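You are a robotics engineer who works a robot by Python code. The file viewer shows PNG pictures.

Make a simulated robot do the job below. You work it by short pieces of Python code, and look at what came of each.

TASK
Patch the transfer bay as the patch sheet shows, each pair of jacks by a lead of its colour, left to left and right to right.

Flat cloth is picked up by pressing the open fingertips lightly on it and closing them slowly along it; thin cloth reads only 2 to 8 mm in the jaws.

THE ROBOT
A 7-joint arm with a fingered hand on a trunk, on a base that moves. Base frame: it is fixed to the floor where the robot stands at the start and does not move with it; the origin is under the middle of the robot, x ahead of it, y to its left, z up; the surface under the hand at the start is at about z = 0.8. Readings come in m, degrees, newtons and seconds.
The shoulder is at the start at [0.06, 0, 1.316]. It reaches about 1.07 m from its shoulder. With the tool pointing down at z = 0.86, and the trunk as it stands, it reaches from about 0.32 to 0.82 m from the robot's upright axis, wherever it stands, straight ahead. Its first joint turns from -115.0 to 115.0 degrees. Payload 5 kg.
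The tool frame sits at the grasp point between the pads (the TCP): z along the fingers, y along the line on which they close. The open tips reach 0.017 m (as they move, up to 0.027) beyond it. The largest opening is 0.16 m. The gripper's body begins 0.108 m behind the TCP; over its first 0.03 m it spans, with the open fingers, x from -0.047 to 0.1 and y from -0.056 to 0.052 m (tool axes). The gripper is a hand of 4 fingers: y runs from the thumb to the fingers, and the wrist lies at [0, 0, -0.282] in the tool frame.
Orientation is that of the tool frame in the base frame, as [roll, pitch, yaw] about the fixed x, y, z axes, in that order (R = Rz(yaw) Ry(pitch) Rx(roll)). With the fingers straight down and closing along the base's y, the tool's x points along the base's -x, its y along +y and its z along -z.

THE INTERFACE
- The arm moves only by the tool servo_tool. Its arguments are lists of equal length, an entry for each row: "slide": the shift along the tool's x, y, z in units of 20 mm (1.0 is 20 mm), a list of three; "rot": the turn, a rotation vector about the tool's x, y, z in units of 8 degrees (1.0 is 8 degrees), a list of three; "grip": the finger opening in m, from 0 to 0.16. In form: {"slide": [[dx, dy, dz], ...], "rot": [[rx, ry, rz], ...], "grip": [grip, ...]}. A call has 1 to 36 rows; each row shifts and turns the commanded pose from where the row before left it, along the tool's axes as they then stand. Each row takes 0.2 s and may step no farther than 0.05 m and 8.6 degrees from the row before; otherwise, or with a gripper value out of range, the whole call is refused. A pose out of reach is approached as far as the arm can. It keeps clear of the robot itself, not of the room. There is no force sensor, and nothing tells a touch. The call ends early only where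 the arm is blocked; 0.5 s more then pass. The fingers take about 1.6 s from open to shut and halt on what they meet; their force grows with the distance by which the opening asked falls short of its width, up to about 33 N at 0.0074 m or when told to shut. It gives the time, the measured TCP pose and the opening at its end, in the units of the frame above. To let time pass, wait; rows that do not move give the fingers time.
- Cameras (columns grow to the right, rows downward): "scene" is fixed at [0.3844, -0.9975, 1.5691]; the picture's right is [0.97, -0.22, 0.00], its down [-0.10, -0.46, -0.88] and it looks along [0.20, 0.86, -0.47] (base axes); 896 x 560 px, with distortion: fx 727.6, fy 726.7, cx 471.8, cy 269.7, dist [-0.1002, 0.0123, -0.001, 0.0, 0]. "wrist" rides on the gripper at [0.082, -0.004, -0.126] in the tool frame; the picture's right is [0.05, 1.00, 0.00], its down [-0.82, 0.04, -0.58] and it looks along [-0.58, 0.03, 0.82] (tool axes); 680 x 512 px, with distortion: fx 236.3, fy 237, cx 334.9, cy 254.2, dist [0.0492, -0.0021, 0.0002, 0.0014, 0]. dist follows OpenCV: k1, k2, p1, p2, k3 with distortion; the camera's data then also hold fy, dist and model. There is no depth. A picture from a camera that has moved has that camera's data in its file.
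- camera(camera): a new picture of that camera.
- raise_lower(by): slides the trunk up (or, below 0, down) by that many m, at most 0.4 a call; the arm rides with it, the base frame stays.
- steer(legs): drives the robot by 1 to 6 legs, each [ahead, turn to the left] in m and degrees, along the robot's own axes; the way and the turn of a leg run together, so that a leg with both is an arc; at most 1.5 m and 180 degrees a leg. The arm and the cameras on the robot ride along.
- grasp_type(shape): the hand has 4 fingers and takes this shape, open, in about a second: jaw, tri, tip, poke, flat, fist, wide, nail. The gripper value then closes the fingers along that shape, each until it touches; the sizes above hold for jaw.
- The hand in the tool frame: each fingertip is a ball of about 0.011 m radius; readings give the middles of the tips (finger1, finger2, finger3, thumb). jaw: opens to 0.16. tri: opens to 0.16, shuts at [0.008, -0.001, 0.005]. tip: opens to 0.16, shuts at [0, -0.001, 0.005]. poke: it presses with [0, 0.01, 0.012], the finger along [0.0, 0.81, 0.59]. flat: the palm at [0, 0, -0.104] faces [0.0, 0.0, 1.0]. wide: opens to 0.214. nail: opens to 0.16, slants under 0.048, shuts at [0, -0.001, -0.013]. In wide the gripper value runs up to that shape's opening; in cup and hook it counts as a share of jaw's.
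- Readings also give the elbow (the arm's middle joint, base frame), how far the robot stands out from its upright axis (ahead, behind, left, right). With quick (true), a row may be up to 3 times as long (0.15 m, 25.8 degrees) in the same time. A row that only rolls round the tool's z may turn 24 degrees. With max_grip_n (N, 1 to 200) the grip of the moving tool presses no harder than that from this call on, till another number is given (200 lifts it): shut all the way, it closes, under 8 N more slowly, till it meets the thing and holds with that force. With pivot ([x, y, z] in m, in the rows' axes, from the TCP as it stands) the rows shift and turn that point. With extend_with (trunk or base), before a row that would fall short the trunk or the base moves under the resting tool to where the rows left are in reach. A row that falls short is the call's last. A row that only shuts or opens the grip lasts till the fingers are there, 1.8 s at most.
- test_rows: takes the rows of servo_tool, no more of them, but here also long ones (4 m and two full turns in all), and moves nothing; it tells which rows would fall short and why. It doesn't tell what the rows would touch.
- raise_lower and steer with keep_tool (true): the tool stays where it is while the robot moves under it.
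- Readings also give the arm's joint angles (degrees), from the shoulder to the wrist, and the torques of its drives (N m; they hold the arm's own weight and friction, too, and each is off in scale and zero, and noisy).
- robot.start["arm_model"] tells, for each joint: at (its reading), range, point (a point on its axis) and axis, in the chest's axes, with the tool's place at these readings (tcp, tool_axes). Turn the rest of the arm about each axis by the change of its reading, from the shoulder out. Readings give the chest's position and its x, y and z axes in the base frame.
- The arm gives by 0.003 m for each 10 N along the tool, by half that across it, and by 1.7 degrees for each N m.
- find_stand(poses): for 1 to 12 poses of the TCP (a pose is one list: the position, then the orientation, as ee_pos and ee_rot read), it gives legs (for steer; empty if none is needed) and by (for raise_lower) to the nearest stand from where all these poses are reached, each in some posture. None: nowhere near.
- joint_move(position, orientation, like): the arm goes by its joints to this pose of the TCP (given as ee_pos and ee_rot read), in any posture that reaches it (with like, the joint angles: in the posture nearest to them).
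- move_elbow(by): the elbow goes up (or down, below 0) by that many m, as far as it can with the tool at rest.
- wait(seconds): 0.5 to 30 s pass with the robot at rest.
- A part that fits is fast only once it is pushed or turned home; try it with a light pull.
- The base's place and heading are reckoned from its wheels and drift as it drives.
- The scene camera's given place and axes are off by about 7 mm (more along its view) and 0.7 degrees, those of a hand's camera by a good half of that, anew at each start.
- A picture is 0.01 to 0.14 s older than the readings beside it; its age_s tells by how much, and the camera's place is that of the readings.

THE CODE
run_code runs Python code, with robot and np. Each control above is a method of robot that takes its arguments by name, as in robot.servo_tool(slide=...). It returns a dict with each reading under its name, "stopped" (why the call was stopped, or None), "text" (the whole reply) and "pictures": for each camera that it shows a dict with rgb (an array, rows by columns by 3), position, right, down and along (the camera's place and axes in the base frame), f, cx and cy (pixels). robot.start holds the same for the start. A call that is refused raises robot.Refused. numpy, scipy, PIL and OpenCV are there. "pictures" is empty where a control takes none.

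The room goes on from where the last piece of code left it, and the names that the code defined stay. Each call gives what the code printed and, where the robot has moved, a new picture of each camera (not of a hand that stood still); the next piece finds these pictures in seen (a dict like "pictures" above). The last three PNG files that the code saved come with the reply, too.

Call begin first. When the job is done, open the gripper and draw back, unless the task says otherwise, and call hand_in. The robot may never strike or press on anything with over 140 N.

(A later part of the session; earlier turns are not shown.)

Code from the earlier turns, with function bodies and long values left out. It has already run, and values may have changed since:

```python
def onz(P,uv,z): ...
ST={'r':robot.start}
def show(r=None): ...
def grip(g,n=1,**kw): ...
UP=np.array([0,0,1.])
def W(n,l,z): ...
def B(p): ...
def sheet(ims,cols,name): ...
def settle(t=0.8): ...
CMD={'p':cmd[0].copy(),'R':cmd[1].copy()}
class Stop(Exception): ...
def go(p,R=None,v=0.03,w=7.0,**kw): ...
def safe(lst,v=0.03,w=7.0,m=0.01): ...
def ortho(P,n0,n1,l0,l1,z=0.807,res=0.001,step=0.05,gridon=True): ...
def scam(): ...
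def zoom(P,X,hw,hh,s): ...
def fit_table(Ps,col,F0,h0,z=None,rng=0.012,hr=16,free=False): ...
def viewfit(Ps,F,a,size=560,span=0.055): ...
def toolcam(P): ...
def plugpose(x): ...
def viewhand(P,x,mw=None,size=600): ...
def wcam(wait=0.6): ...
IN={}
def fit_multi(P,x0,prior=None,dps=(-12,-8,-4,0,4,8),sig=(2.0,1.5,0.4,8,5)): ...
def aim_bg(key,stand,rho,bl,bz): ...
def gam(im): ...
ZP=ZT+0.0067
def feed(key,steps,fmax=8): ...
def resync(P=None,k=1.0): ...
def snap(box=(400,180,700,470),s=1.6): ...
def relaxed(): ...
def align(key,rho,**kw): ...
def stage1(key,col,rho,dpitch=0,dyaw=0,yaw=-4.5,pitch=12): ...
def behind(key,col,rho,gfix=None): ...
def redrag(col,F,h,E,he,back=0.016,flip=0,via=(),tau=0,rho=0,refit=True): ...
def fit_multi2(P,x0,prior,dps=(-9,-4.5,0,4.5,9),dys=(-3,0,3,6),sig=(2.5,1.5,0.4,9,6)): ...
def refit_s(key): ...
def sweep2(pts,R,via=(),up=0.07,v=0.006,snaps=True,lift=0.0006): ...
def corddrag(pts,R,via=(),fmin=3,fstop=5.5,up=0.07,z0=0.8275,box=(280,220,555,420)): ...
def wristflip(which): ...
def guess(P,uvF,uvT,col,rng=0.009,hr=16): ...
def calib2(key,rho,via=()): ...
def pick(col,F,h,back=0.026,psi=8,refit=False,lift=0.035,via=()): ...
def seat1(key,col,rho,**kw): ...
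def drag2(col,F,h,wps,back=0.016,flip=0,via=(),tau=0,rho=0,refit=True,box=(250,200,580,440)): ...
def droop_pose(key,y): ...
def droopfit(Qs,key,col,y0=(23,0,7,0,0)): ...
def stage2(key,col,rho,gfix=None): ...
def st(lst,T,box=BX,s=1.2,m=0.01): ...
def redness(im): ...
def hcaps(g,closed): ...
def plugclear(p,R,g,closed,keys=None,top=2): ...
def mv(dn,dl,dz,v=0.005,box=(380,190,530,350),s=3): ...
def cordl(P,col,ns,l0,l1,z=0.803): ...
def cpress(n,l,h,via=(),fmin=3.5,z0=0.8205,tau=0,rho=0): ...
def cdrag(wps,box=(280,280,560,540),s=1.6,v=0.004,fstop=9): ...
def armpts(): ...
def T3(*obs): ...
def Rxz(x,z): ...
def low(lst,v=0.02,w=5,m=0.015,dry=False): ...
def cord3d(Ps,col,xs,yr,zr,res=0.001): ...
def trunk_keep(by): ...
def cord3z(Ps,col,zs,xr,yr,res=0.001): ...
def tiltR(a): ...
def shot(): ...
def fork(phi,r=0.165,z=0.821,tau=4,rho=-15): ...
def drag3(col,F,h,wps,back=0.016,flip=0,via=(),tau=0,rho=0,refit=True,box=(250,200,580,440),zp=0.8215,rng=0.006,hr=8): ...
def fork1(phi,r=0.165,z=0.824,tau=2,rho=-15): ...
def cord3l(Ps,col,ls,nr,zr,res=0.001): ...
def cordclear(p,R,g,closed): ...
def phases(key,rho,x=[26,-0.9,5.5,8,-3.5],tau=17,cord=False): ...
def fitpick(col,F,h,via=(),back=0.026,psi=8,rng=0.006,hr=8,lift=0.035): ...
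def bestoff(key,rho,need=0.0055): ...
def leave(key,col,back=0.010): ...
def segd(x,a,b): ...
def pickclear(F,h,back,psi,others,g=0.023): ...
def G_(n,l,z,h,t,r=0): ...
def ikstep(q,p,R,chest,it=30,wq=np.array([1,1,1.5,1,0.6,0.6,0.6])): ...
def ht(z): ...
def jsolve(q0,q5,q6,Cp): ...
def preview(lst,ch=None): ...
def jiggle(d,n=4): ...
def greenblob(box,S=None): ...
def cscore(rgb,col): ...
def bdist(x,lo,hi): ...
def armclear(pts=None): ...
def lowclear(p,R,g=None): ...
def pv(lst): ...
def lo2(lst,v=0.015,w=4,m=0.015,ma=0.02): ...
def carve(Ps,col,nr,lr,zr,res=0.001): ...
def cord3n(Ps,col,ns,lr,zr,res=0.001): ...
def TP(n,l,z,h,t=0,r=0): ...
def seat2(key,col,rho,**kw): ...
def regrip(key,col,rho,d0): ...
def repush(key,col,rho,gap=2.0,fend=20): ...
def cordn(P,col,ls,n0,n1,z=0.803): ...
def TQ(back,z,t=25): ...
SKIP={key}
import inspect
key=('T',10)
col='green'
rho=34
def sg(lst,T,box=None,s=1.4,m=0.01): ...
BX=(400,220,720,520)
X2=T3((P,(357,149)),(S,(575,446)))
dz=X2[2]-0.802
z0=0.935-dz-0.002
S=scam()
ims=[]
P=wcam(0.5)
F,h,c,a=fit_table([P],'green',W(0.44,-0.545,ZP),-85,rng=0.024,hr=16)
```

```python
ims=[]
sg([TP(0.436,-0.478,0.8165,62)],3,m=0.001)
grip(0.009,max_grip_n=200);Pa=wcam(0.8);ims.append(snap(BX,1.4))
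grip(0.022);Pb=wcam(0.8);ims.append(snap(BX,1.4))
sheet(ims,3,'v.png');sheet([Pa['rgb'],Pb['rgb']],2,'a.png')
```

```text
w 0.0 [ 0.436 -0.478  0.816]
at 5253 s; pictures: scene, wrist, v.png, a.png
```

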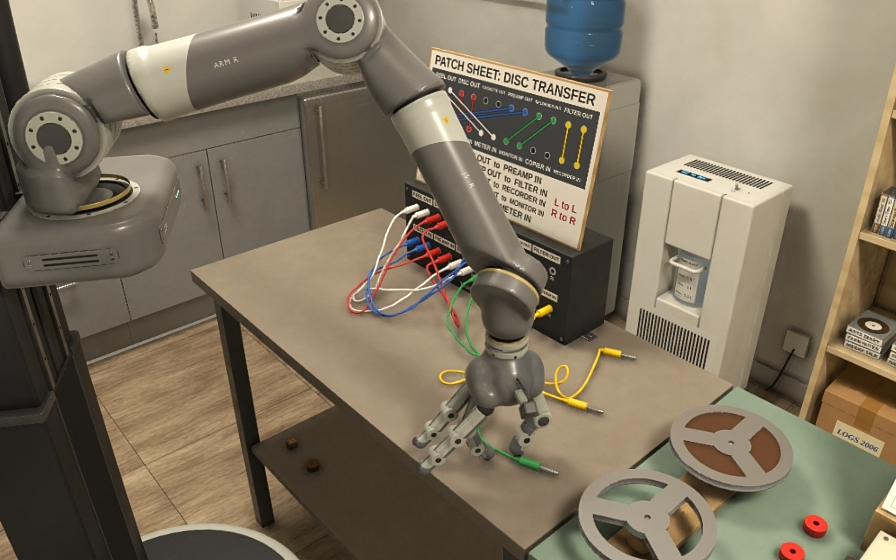

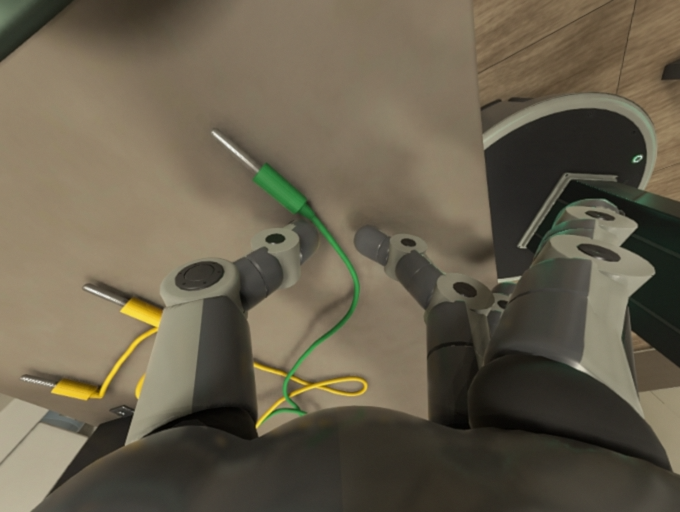

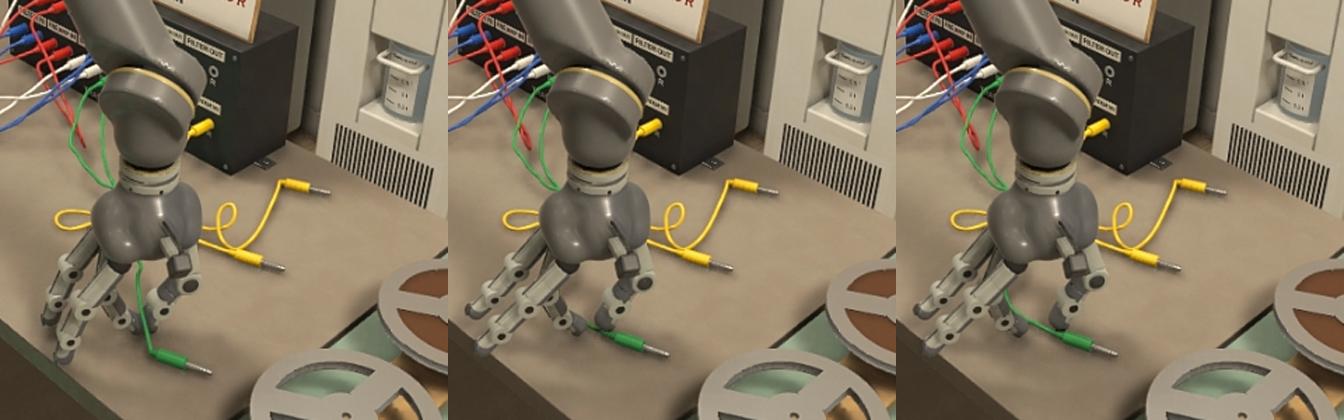

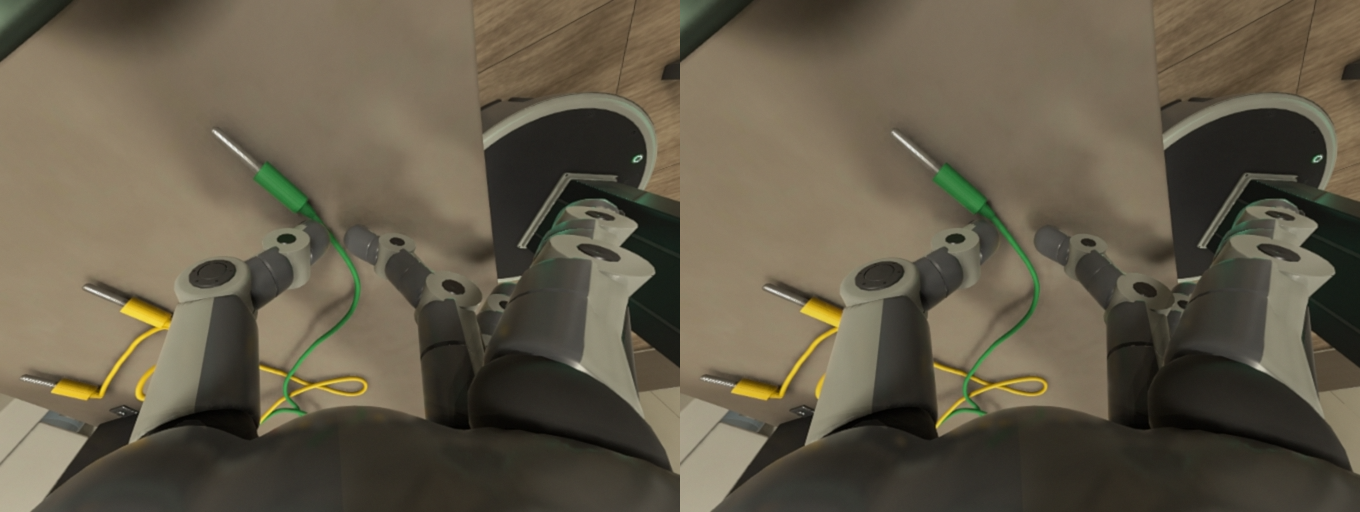

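```python
go(CMD['p']+UP*0.003,v=0.003);grip(0.04);go(CMD['p']+UP*0.03,v=0.006);go(CMD['p']+UP*0.06,v=0.015)
safe([TP(0.45,-0.48,0.96,0),TP(0.45,-0.48,0.96,-65)],v=0.03);P=wcam(0.6);resync(P,0.9);S=scam()
X=onz(S,(529,464),ZP);print(B(X))
F,h,c,a=fit_table([P],'green',W(0.46,-0.53,ZP),-70,rng=0.018,hr=16);print(B(F),h,c)
Fy,hy,c,a2=fit_table([P],'yellow',W(0.623,-0.494,ZP),-72,rng=0.009,hr=16);print(B(Fy),hy,c)
print(pickclear(F,h,0.026,8,{'y':(Fy,hy)})[0])
sheet([ortho(P,0.33,0.85,-0.66,-0.10),ortho(S,0.33,0.85,-0.66,-0.10)],2,'a.png')
```

```text
[[ 0.4517 -0.5196  0.8072]]
[ 0.4592 -0.5336  0.8072] -70.4584001042144 -1.3268687814826505
[ 0.6226 -0.4889  0.8072] -71.71227725207422 -1.6434997620025753
[(26.9, 's3/y'), (51.2, 's1/y'), (90.4, 's3k/y')]
at 5262 s; pictures: scene, wrist, a.png
```

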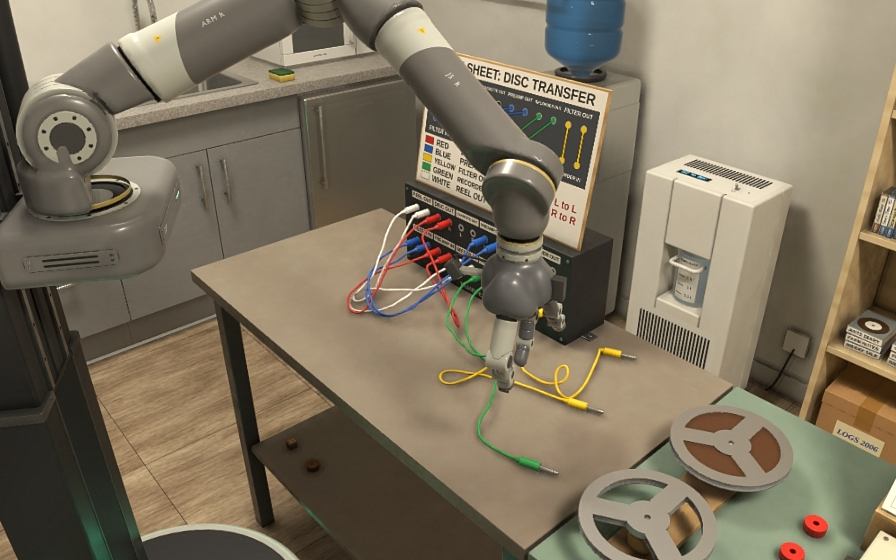

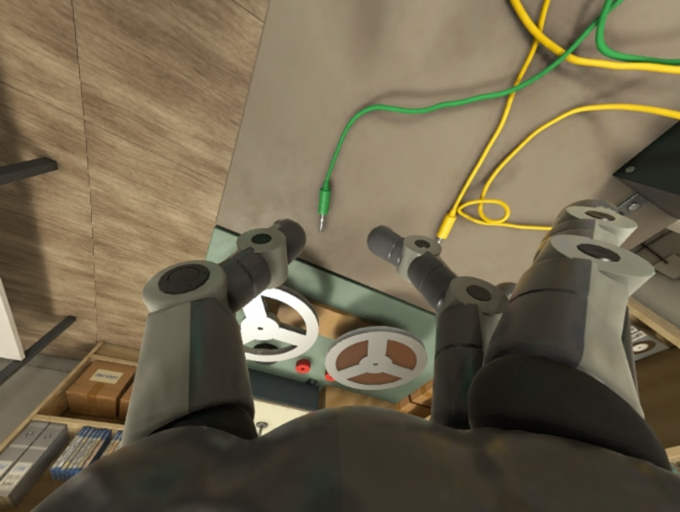

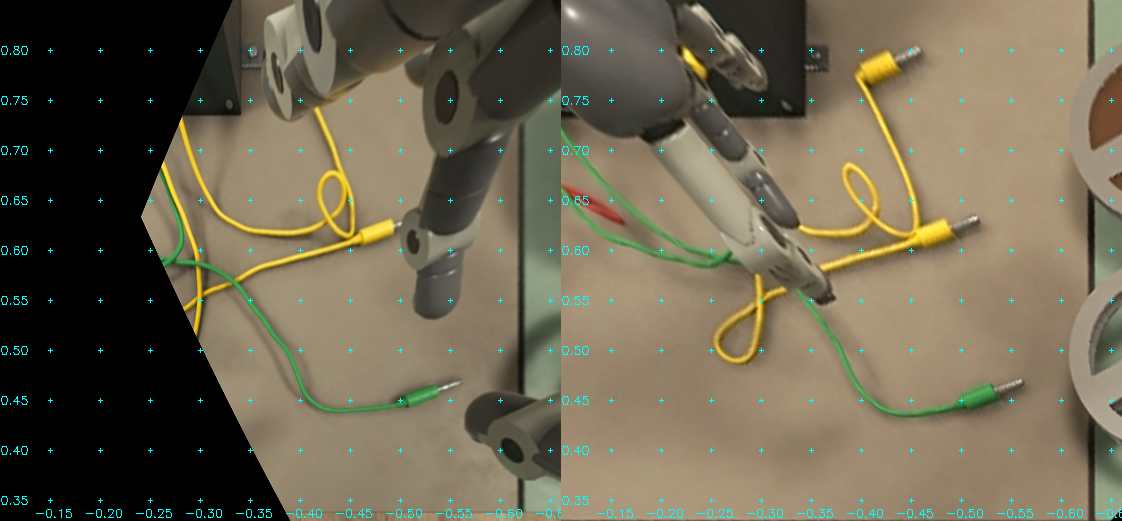

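```python
v=fitpick(col,F,h,back=0.0265,psi=8,rng=0.004)
sheet(v,min(4,len(v)),'v.png');show();print(IN['x'])
```

```text
fit [ 0.4603 -0.5332  0.8072] -70.2 -1.29
fit [ 0.4603 -0.5332  0.8072] -70.2 0 shift [0. 0. 0.] off [-1.6531 -2.3239 -0.3293] [-7.1, 72.5, -37.8, 89.4, -96.6, -39.3, 63.4]
  z 0.8144 cmd 0.8145 f [ 0.3 -0.1 -0.9]
  z 0.8121 cmd 0.8133 f [-0.1  0.1  0.6]
  z 0.812 cmd 0.8121 f [0.2 0.3 0.7]
  z 0.8127 cmd 0.8109 f [ 1.6 -0.3  2.3]
  z 0.8123 cmd 0.8097 f [0.5 0.3 5.5]
pinch-aim [ 1.  -0.7 -1.2]
  cands [(41.7, 28.1, 10.3), (30.7, 24.2, 2.7), (27.6, 28.8, 11.6)]
width 0.009 0.0076 x [28.11 -0.49  6.1  10.34 -5.06] {0: (8.0, -0.19), 1: (4.0, 0.03), 2: (9.4, 0.89), 3: (11.0, -0.01), 4: (3.0, 0.06), 5: (5.9, 0.35)}
t 5286.6 p [0.6466, -0.219, 0.8314] [178.2, 10.0, 147.2] g 0.0076 q [-7.4, 71.7, -38.0, 90.2, -96.6, -39.5, 62.9]
[28.1132 -0.4936  6.1048 10.3383 -5.0553]
at 5287 s; pictures: scene, wrist, v.png
```

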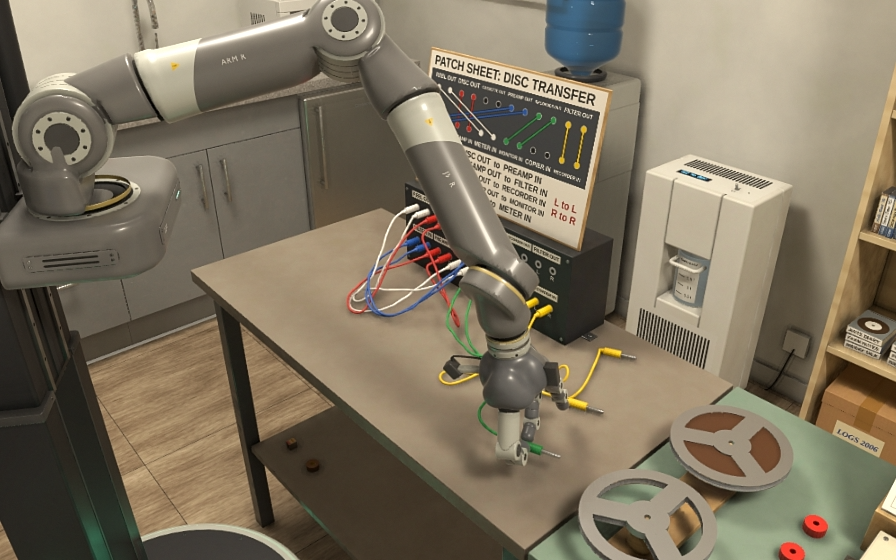

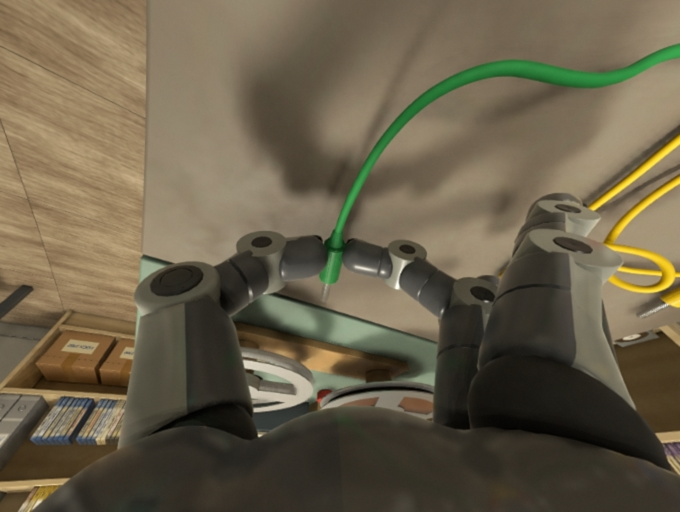

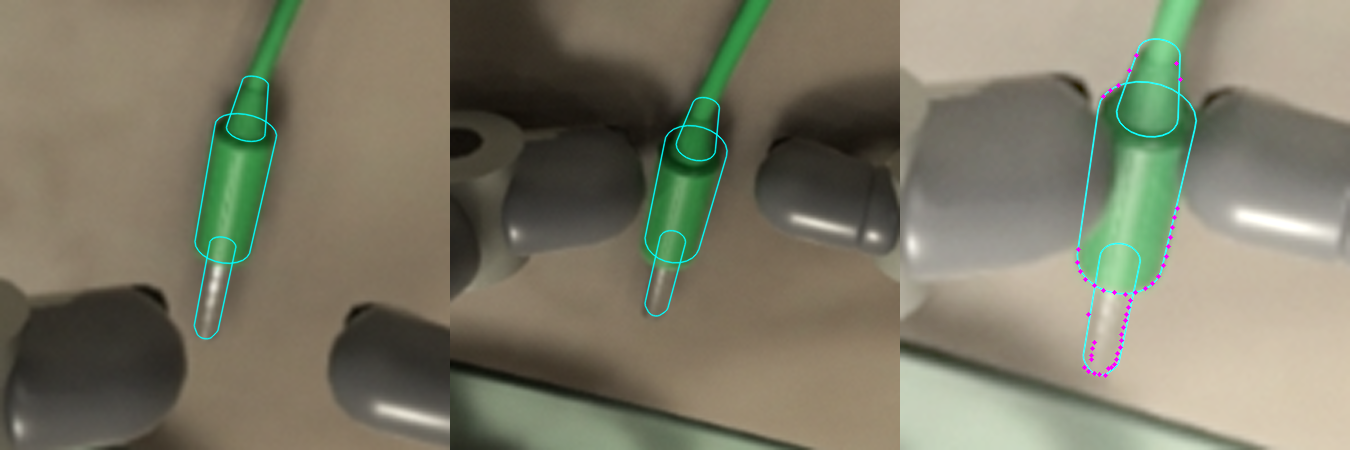

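```python
for i in range(3):
    P=wcam(1.5);print(ST['r']['grip_width'])
x,info,mw=fit_multi(P,IN['x'],dps=(-4,0,4));print(x.round(2),info)
sheet([gam(viewhand(P,x,mw,450))],1,'v.png')
```

```text
0.0076
0.0076
0.0076
  cands [(46.5, 28.1, 10.4), (40.1, 28.2, 10.4), (35.7, 25.0, 3.7)]
[28.07 -0.47  6.04 10.36 -5.2 ] {0: (8.0, -0.22), 1: (4.0, 0.02), 2: (9.9, 0.25), 3: (11.0, -0.03), 4: (3.0, -0.03), 5: (5.2, 0.36)}
at 5291 s; pictures: scene, wrist, v.png
```

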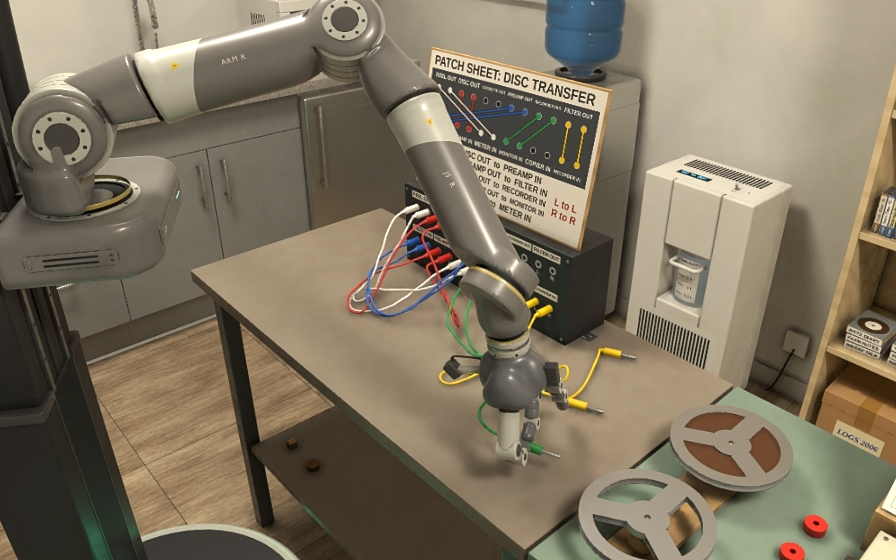

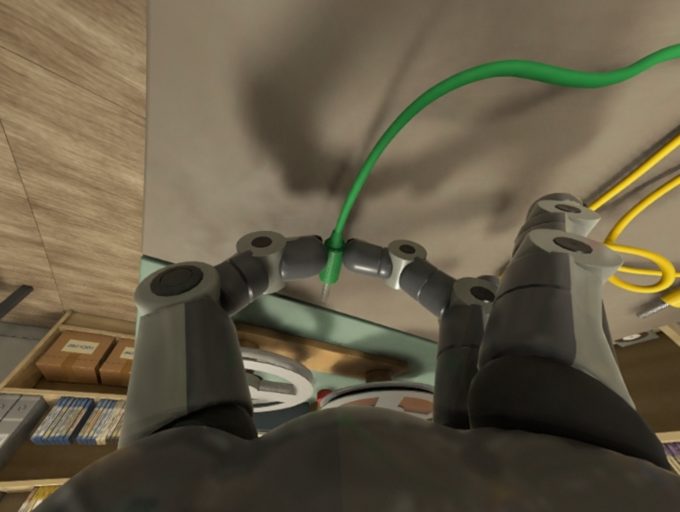

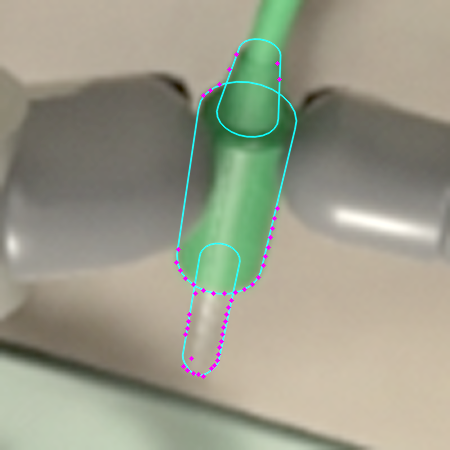

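```python
go(CMD['p']-UP*0.025,v=0.008);go(CMD['p']-UP*0.0075,v=0.003);settle(0.4);grip(0.014,max_grip_n=200);settle(0.6);grip(0.023);settle(0.5)
go(CMD['p']+UP*0.01,v=0.004);go(CMD['p']+UP*0.04,v=0.012);P=wcam(0.8)
F,h,c,a=fit_table([P],'green',F,h,rng=0.015,hr=16);print(B(F),h,c)
sheet(viewfit([P],F,a,450),1,'v.png')
```

```text
Traceback (most recent call last):
  File "code415", line 1, in <module>
    go(CMD['p']-UP*0.025,v=0.008);go(CMD['p']-UP*0.0075,v=0.003);settle(0.4);grip(0.014,max_grip_n=200);settle(0.6);grip(0.023);settle(0.5)
                                                                 ~~~~~~^^^^^
  File "code7", line 3, in settle
    def settle(t=0.8): return upd(robot.wait(seconds=t))
                                  ~~~~~~~~~~^^^^^^^^^^^
Refused: 0.4 is not a number from 0.5 to 30
at 5293 s; pictures: scene, wrist
```

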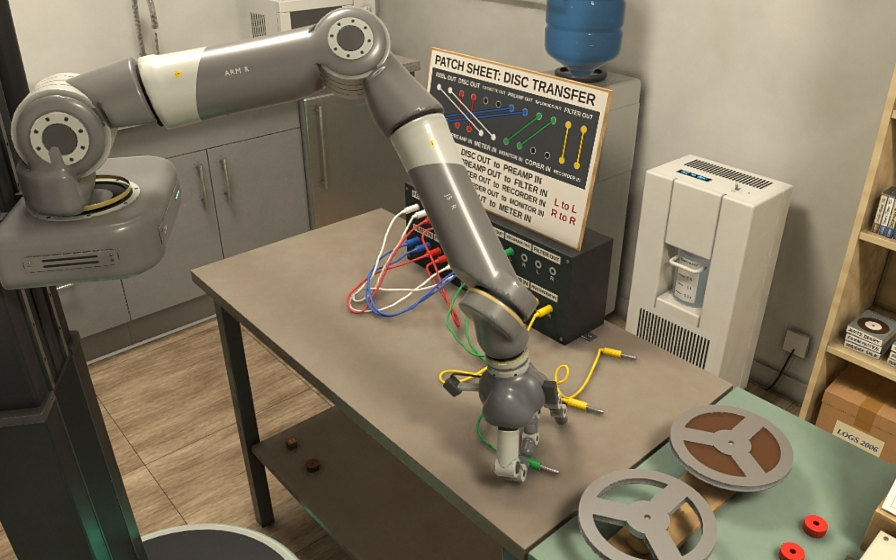

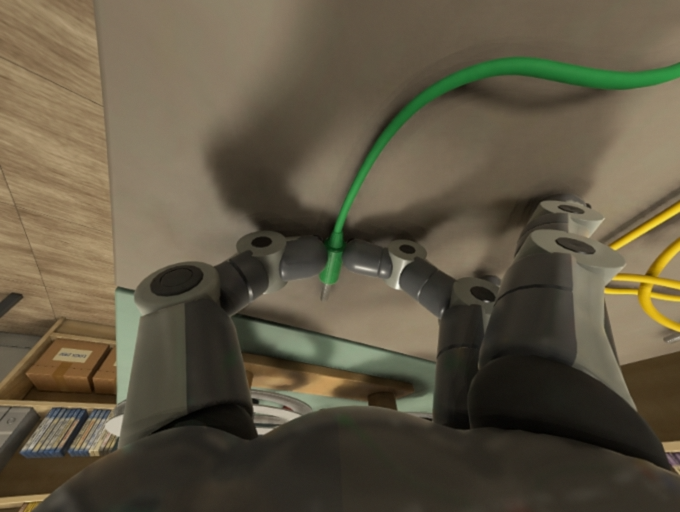

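```python
grip(0.014,max_grip_n=200);settle(0.6);grip(0.023);settle(0.5)
go(CMD['p']+UP*0.01,v=0.004);go(CMD['p']+UP*0.04,v=0.012);P=wcam(0.8)
F,h,c,a=fit_table([P],'green',F,h,rng=0.015,hr=16);print(B(F),h,c)
if c<-0.9:
    v=fitpick(col,F,h,back=0.0253,psi=8,rng=0.004)
    sheet(v,min(4,len(v)),'v.png');show();print(IN['x'])
```

```text
[ 0.4598 -0.5337  0.8072] -74.45503044992866 -1.2511289722967984
fit [ 0.4601 -0.5336  0.8072] -74.4 -1.31
fit [ 0.4601 -0.5336  0.8072] -74.4 0 shift [0. 0. 0.] off [-0.4227 -0.4439  0.0983] [-7.9, 72.8, -38.4, 89.4, -96.4, -39.1, 67.6]
  z 0.8146 cmd 0.8145 f [-0.1  0.2 -0.7]
  z 0.8146 cmd 0.8133 f [ 0.   0.3 -0.2]
  z 0.8124 cmd 0.8121 f [ 0.2 -0.2  0.3]
  z 0.8118 cmd 0.8109 f [ 0.8 -0.6  1.5]
  z 0.812 cmd 0.8097 f [-2.4  0.5  5.2]
pinch-aim [-0.4 -1.2 -1.5]
  cands [(46.5, 25.0, 9.4), (32.7, 24.0, 6.1), (27.6, 25.4, 10.2)]
width 0.009 0.0054 x [24.97 -1.14  6.09  9.41 -4.29] {0: (6.0, -0.17), 1: (4.0, -0.17), 2: (5.9, 0.18), 3: (11.0, -0.04), 4: (3.0, 0.02), 5: (8.7, 0.0)}
t 5318.7 p [0.6492, -0.2168, 0.831] [178.1, 10.1, 143.3] g 0.0054 q [-8.3, 72.2, -38.9, 89.7, -96.9, -39.7, 68.3]
[24.9694 -1.1358  6.0944  9.4132 -4.2897]
at 5319 s; pictures: scene, wrist, v.png
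```

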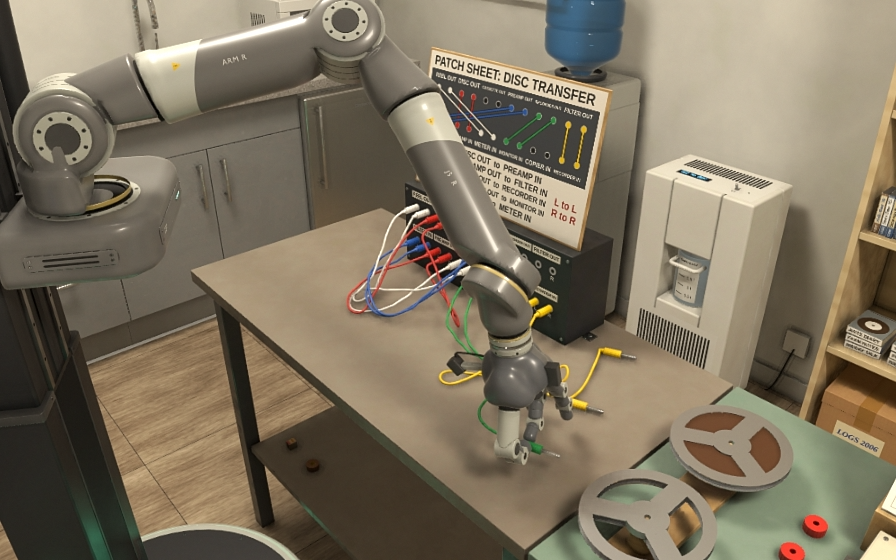

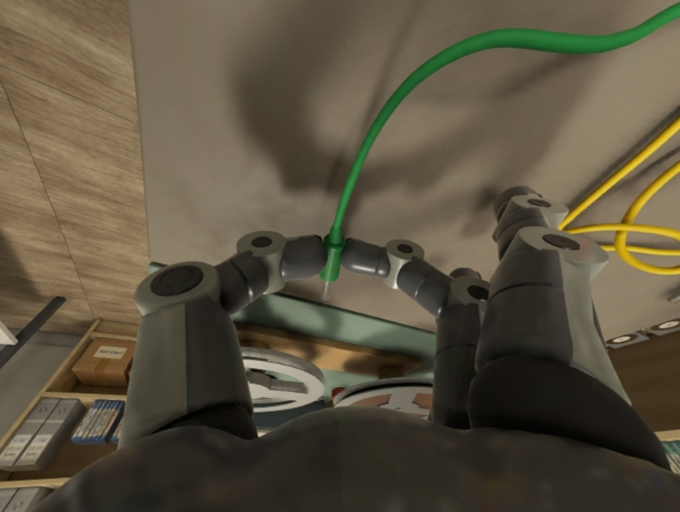

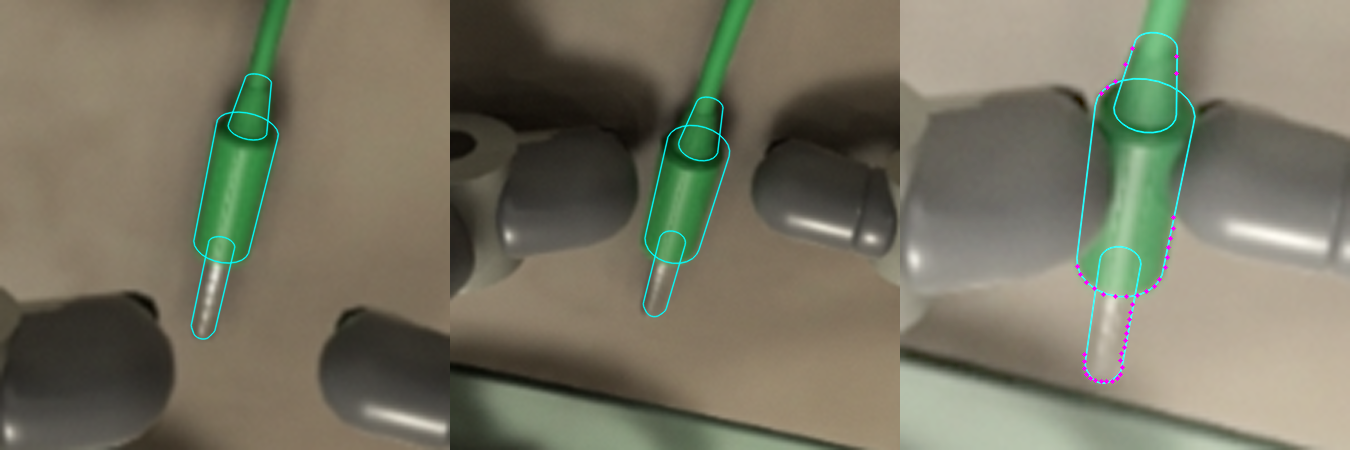

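```python
lst=[G_(0.475,-0.485,0.875,-60,8,2),G_(0.53,-0.445,0.925,-45,8,5),G_(0.585,-0.37,0.975,-22,8,12),G_(0.62,-0.28,1.0,0,8,25)]
preview(lst+[G_(0.648,-0.234,0.985,5,8,33)])
ims=[];BX=(380,190,680,490)
for q_ in lst: st([q_],3,BX,1.45)
P=wcam(0.5);x,info,mw=fit_multi(P,IN['x'],dps=(-6,-3,0,3));print(x.round(2))
sheet(ims,4,'v.png')
```

```text
[ -11.   69.  -39.   91. -101.  -44.   69.] elbow [ 0.39 -0.17  1.41] wrist [ 0.45 -0.46  1.14]
   [ -14.   63.  -39.   91. -103.  -49.   62.] elbow [ 0.39 -0.15  1.45] wrist [ 0.49 -0.43  1.19]
   [ -17.   58.  -37.   89. -102.  -61.   51.] elbow [ 0.38 -0.13  1.48] wrist [ 0.53 -0.41  1.24]
   [-17.  60. -34.  81. -97. -82.  47.] elbow [ 0.39 -0.13  1.47] wrist [ 0.58 -0.39  1.24]
   [-16.  66. -31.  72. -91. -93.  52.] elbow [ 0.4  -0.14  1.43] wrist [ 0.62 -0.38  1.21]
every row is in reach
w 0.0054 [ 0.475 -0.485  0.875]
w 0.0054 [ 0.53  -0.445  0.925]
w 0.0054 [ 0.585 -0.37   0.975]
w 0.0053 [ 0.62 -0.28  1.  ]
  cands [(49.6, 24.7, 8.3), (49.5, 24.7, 8.2), (49.4, 24.7, 8.3), (49.4, 24.7, 8.3)]
[24.72 -0.9   5.95  8.26 -4.3 ]
at 5332 s; pictures: scene, wrist, v.png
```

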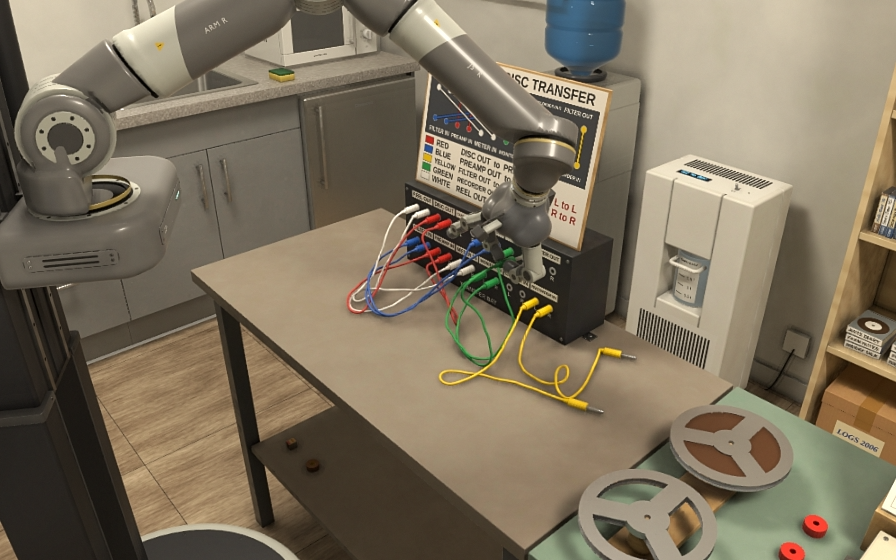

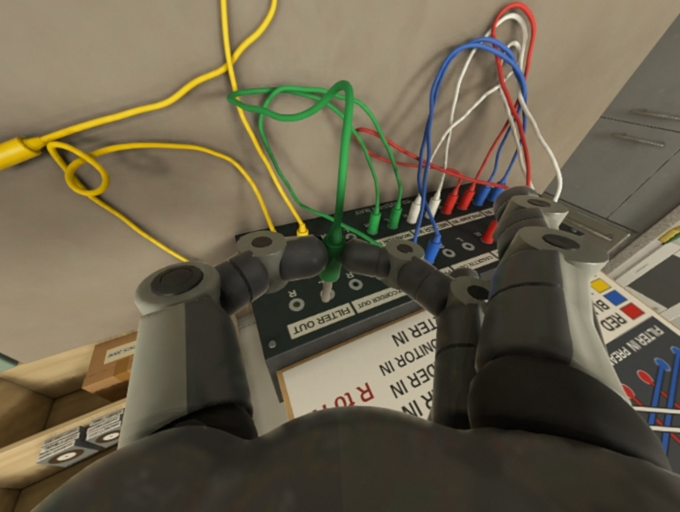

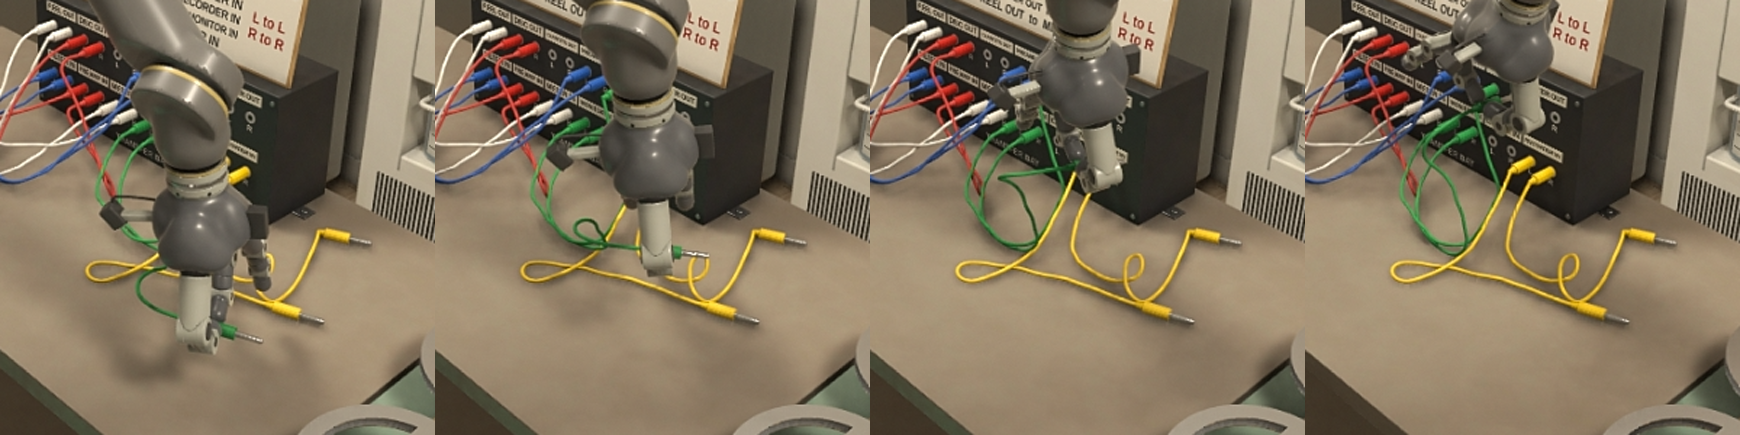

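```python
IN['x']=x.copy();SKIP.clear();SKIP.add(key)
v0=calib2(key,rho,via=[G_(0.648,-0.234,0.985,5,8,33)]);sheet(v0,4,'a.png')
if IN['agree']:
    dp,dy=bestoff(key,rho)
    v=align(key,rho,dpitch=dp,dyaw=dy);print('w',ST['r']['grip_width'])
    if ST['r']['grip_width']>0.003:
        v+=feed(key,[4.5],fmax=5)
        if ST['r']['grip_width']>0.003: v+=feed(key,[3,2],fmax=5)
    x,d=refit_s(key);sheet([gam(i) for i in v],4,'v.png')
```

```text
cands [(48.4, 24.4, 8.2, -3.8), (48.4, 24.4, 8.2, -3.8), (48.4, 24.4, 8.2, -3.8), (48.4, 24.4, 8.2, -3.8), (48.3, 24.4, 8.2, -3.8), (48.2, 24.4, 8.2, -3.8)]
x [24.36 -1.11  5.87  8.19 -3.77] {0: (5.0, -0.12), 1: (4.0, -0.38), 2: (16.6, -0.04), 3: (11.0, -0.2), 4: (3.0, -0.04), 5: (7.8, 0.1)}
  cands [(39.7, 23.5, 3.1, 0.5), (39.7, 22.8, 0.2, -0.0), (39.6, 22.8, 0.2, -0.1), (37.9, 24.2, 5.8, -2.6), (37.8, 24.2, 5.8, -2.6), (37.6, 24.2, 5.8, -2.6)]
x [23.51 -1.05  5.95  3.05  0.51] {0: (7.0, 0.39), 1: (4.0, -0.54), 2: (14.9, -0.15), 3: (11.0, 0.03), 4: (3.0, -0.12), 5: (9.0, -0.19)}
tip diff 6.3 w 0.0051
at 5341 s; pictures: scene, wrist, a.png
```

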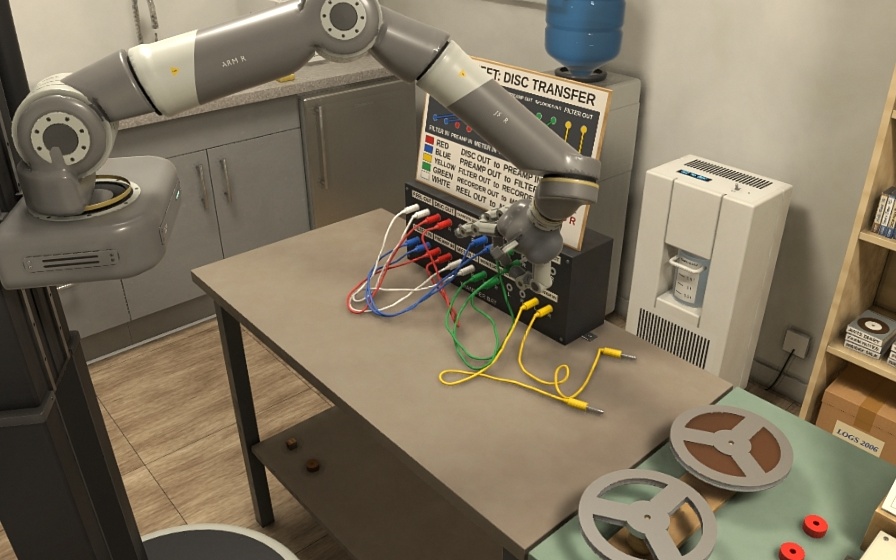

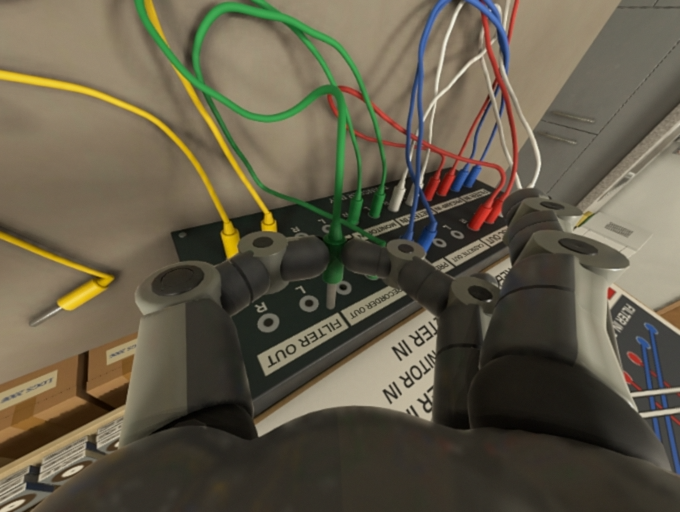

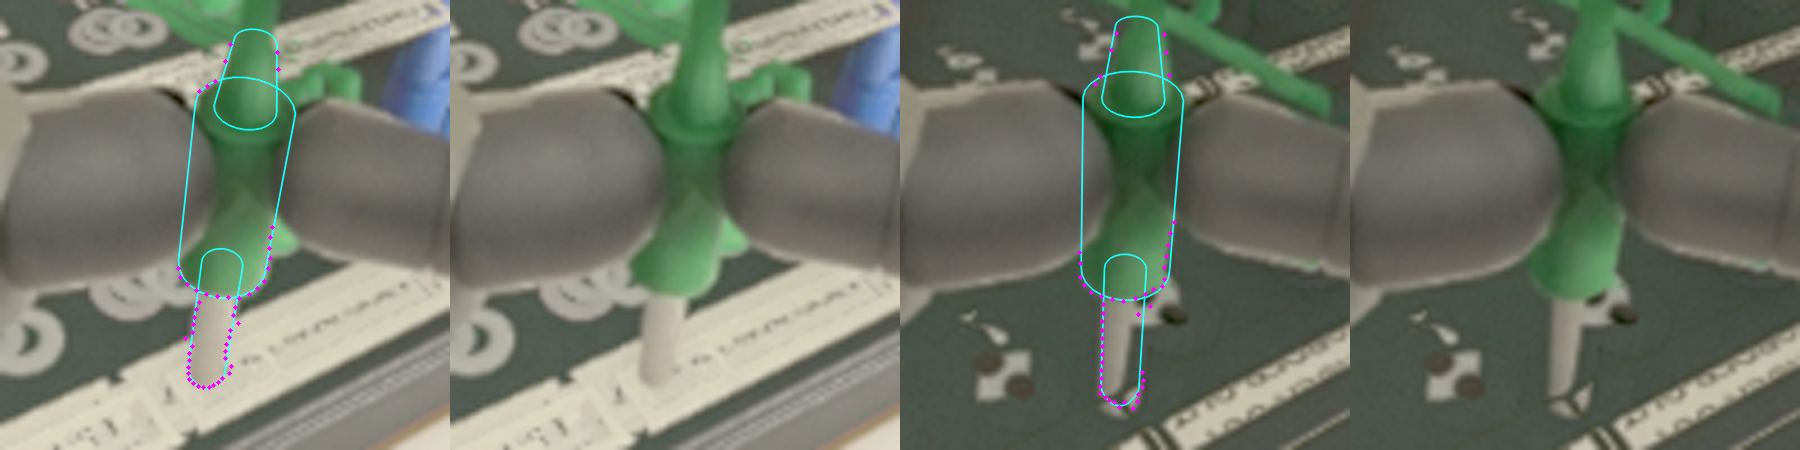

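```python
def darkfit(key,rho,offs=((-18,10),(-20,2))):
    Ps=[wcam(0.5)]
    for dl,dz in offs:
        go(*aim_bg(key,-0.02,rho,dl*0.001,dz*0.001),v=0.005);Ps.append(wcam(0.5))
    if ST['r']['grip_width']<0.002: raise Stop('plug lost')
    Mn=dict(Ps[-1]);Mn['rgb']=np.min([P['rgb'] for P in Ps[1:]],0);Mn.pop('_lin',None)
    x,info,mw=fit_multi2(Mn,IN['x'],IN['x']);print('x',x.round(2),info,'w',ST['r']['grip_width'])
    return x,[gam(viewhand(Mn,x,mw,450))]+[gam(zoom(toolcam(M),plugpose(x)[0]-plugpose(x)[1]*0.008,50,50,4.5)[0]) for M in Ps]
IN['x']=IN['xs'][1].copy()
x,v=darkfit(key,rho);sheet(v,4,'v.png')
```

```text
cands [(56.8, 22.8, 0.4, -0.3), (56.8, 22.8, 0.4, -0.3), (56.8, 22.8, 0.5, -0.3), (56.8, 22.7, 0.4, -0.2), (56.8, 22.8, 0.4, -0.3), (56.7, 22.8, 0.5, -0.3)]
x [22.8  -0.75  5.86  0.45 -0.26] {0: (6.0, -0.53), 1: (5.5, -0.05), 2: (22.0, 0.05), 3: (11.0, -0.13), 4: (1.0, -0.17), 5: (9.0, 0.04)} w 0.0058
at 5344 s; pictures: scene, wrist, v.png
```

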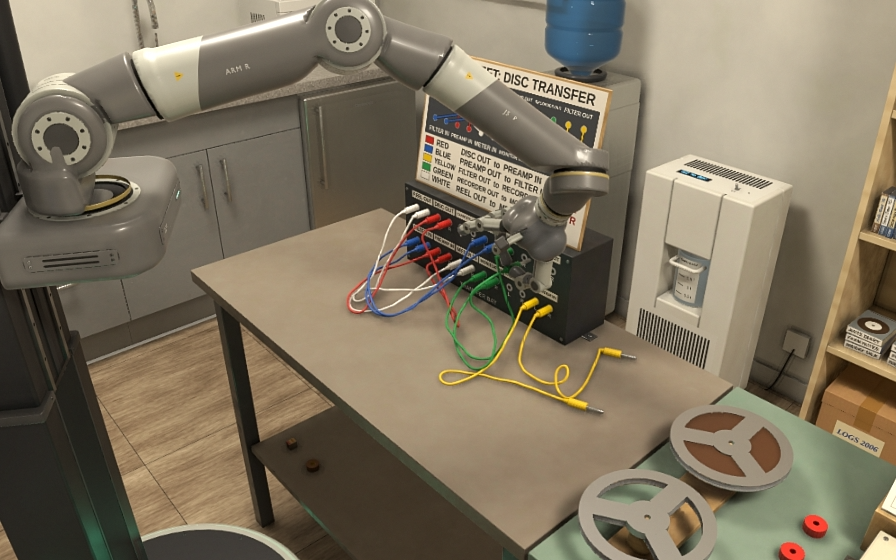

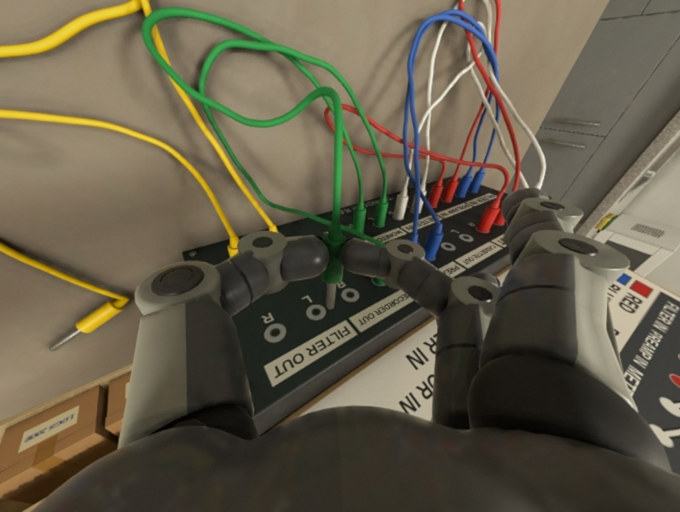

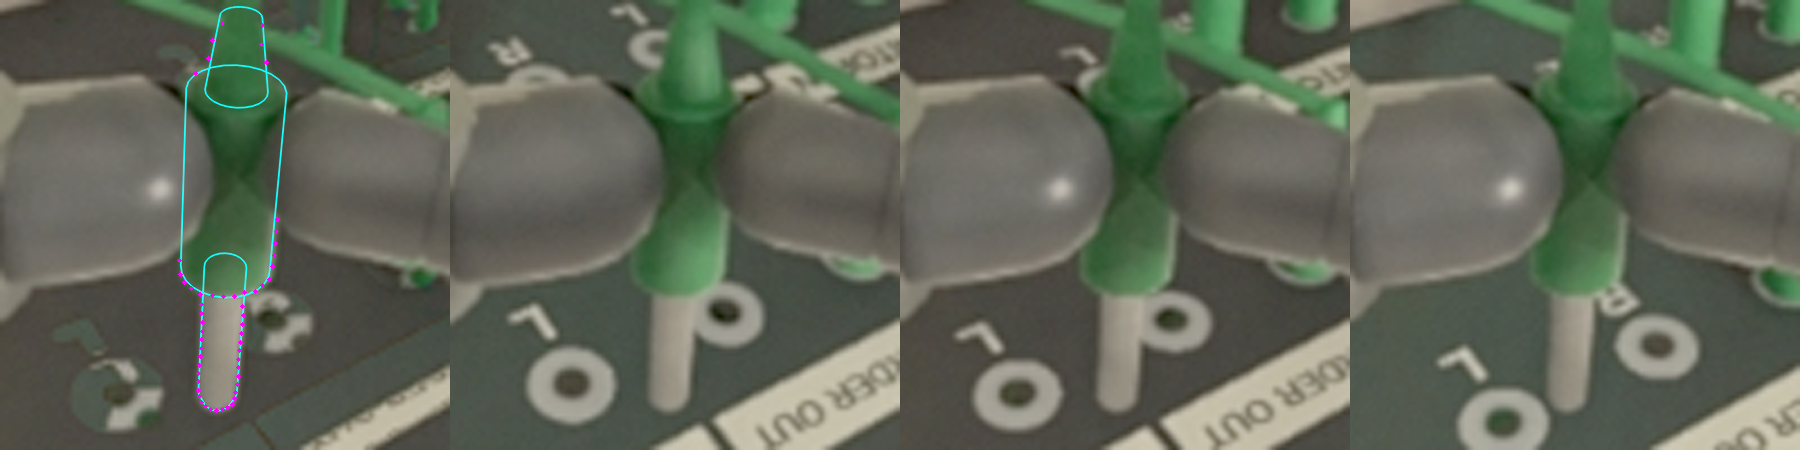

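```python
IN['x']=x.copy();dp,dy=bestoff(key,rho)
v=align(key,rho,dpitch=dp,dyaw=dy);print('w',ST['r']['grip_width'])
for s_ in (4,3,2):
    if ST['r']['grip_width']<0.003 or IN['e'][0]>5.8: break
    v+=feed(key,[s_],fmax=5)
x,d=refit_s(key);sheet([gam(i) for i in v],4,'v.png')
```

```text
offsets (np.float64(0.0), np.float64(0.0), 6.1)
  rings T5 T6 T11  corr [-0.05  1.24 -0.42] rms 0.04
  x [22.8  -0.75  5.86  0.45 -0.26] tip-hole [-10.43  -2.54  -1.77] axis deg [-0.2  0.2] 
  rings T5 T6 T11  corr [-0.25  1.24 -1.63] rms 0.03
  x [22.8  -0.75  5.86  0.45 -0.26] tip-hole [-2.71  1.52 -1.17] axis deg [ 0.3 -0.1] 
  rings T5 T6 T11  corr [-0.24  0.15 -1.38] rms 0.02
  x [22.8  -0.75  5.86  0.45 -0.26] tip-hole [-3.13 -0.09  0.54] axis deg [-0.1 -0.2] 
  rings T5 T6 T11  corr [-1.05  1.2  -0.32] rms 0.03
  x [22.8  -0.75  5.86  0.45 -0.26] tip-hole [-2.85 -0.15 -0.45] axis deg [-0.1  0.2] 
w 0.0059
  rings T5 T6 T11  corr [0.3  0.69 0.13] rms 0.03
  x [22.8  -0.75  5.86  0.45 -0.26] tip-hole [-0.29 -0.69  0.13] axis deg [-0.1  0.1] 
force [ 0.1 -0.3 -0.1] 0.0059 clear [(12.3, 's3/bay'), (19.1, 'wr/sheet')]
  rings T5 T6 T11  corr [-0.73  0.76 -0.33] rms 0.02
  x [22.8  -0.75  5.86  0.45 -0.26] tip-hole [ 2.85 -0.47 -0.25] axis deg [-0.1  0.2] 
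force [ 0.4 -0.2 -0.2] 0.0059 clear [(9.3, 's3/bay'), (16.2, 'wr/sheet')]
  rings T5 T6 T11  corr [-0.48  0.61 -1.05] rms 0.03
  x [22.8  -0.75  5.86  0.45 -0.26] tip-hole [5.7  0.51 0.87] axis deg [-0.1  0.2] 
force [-0.1 -0.5 -1.1] 0.0059 clear [(6.3, 's3/bay'), (13.1, 'wr/sheet')]
refit [22.5 -1.2  5.7 -1.4 -0.5] 19.3 depth 5.4
at 5359 s; pictures: scene, wrist, v.png
```

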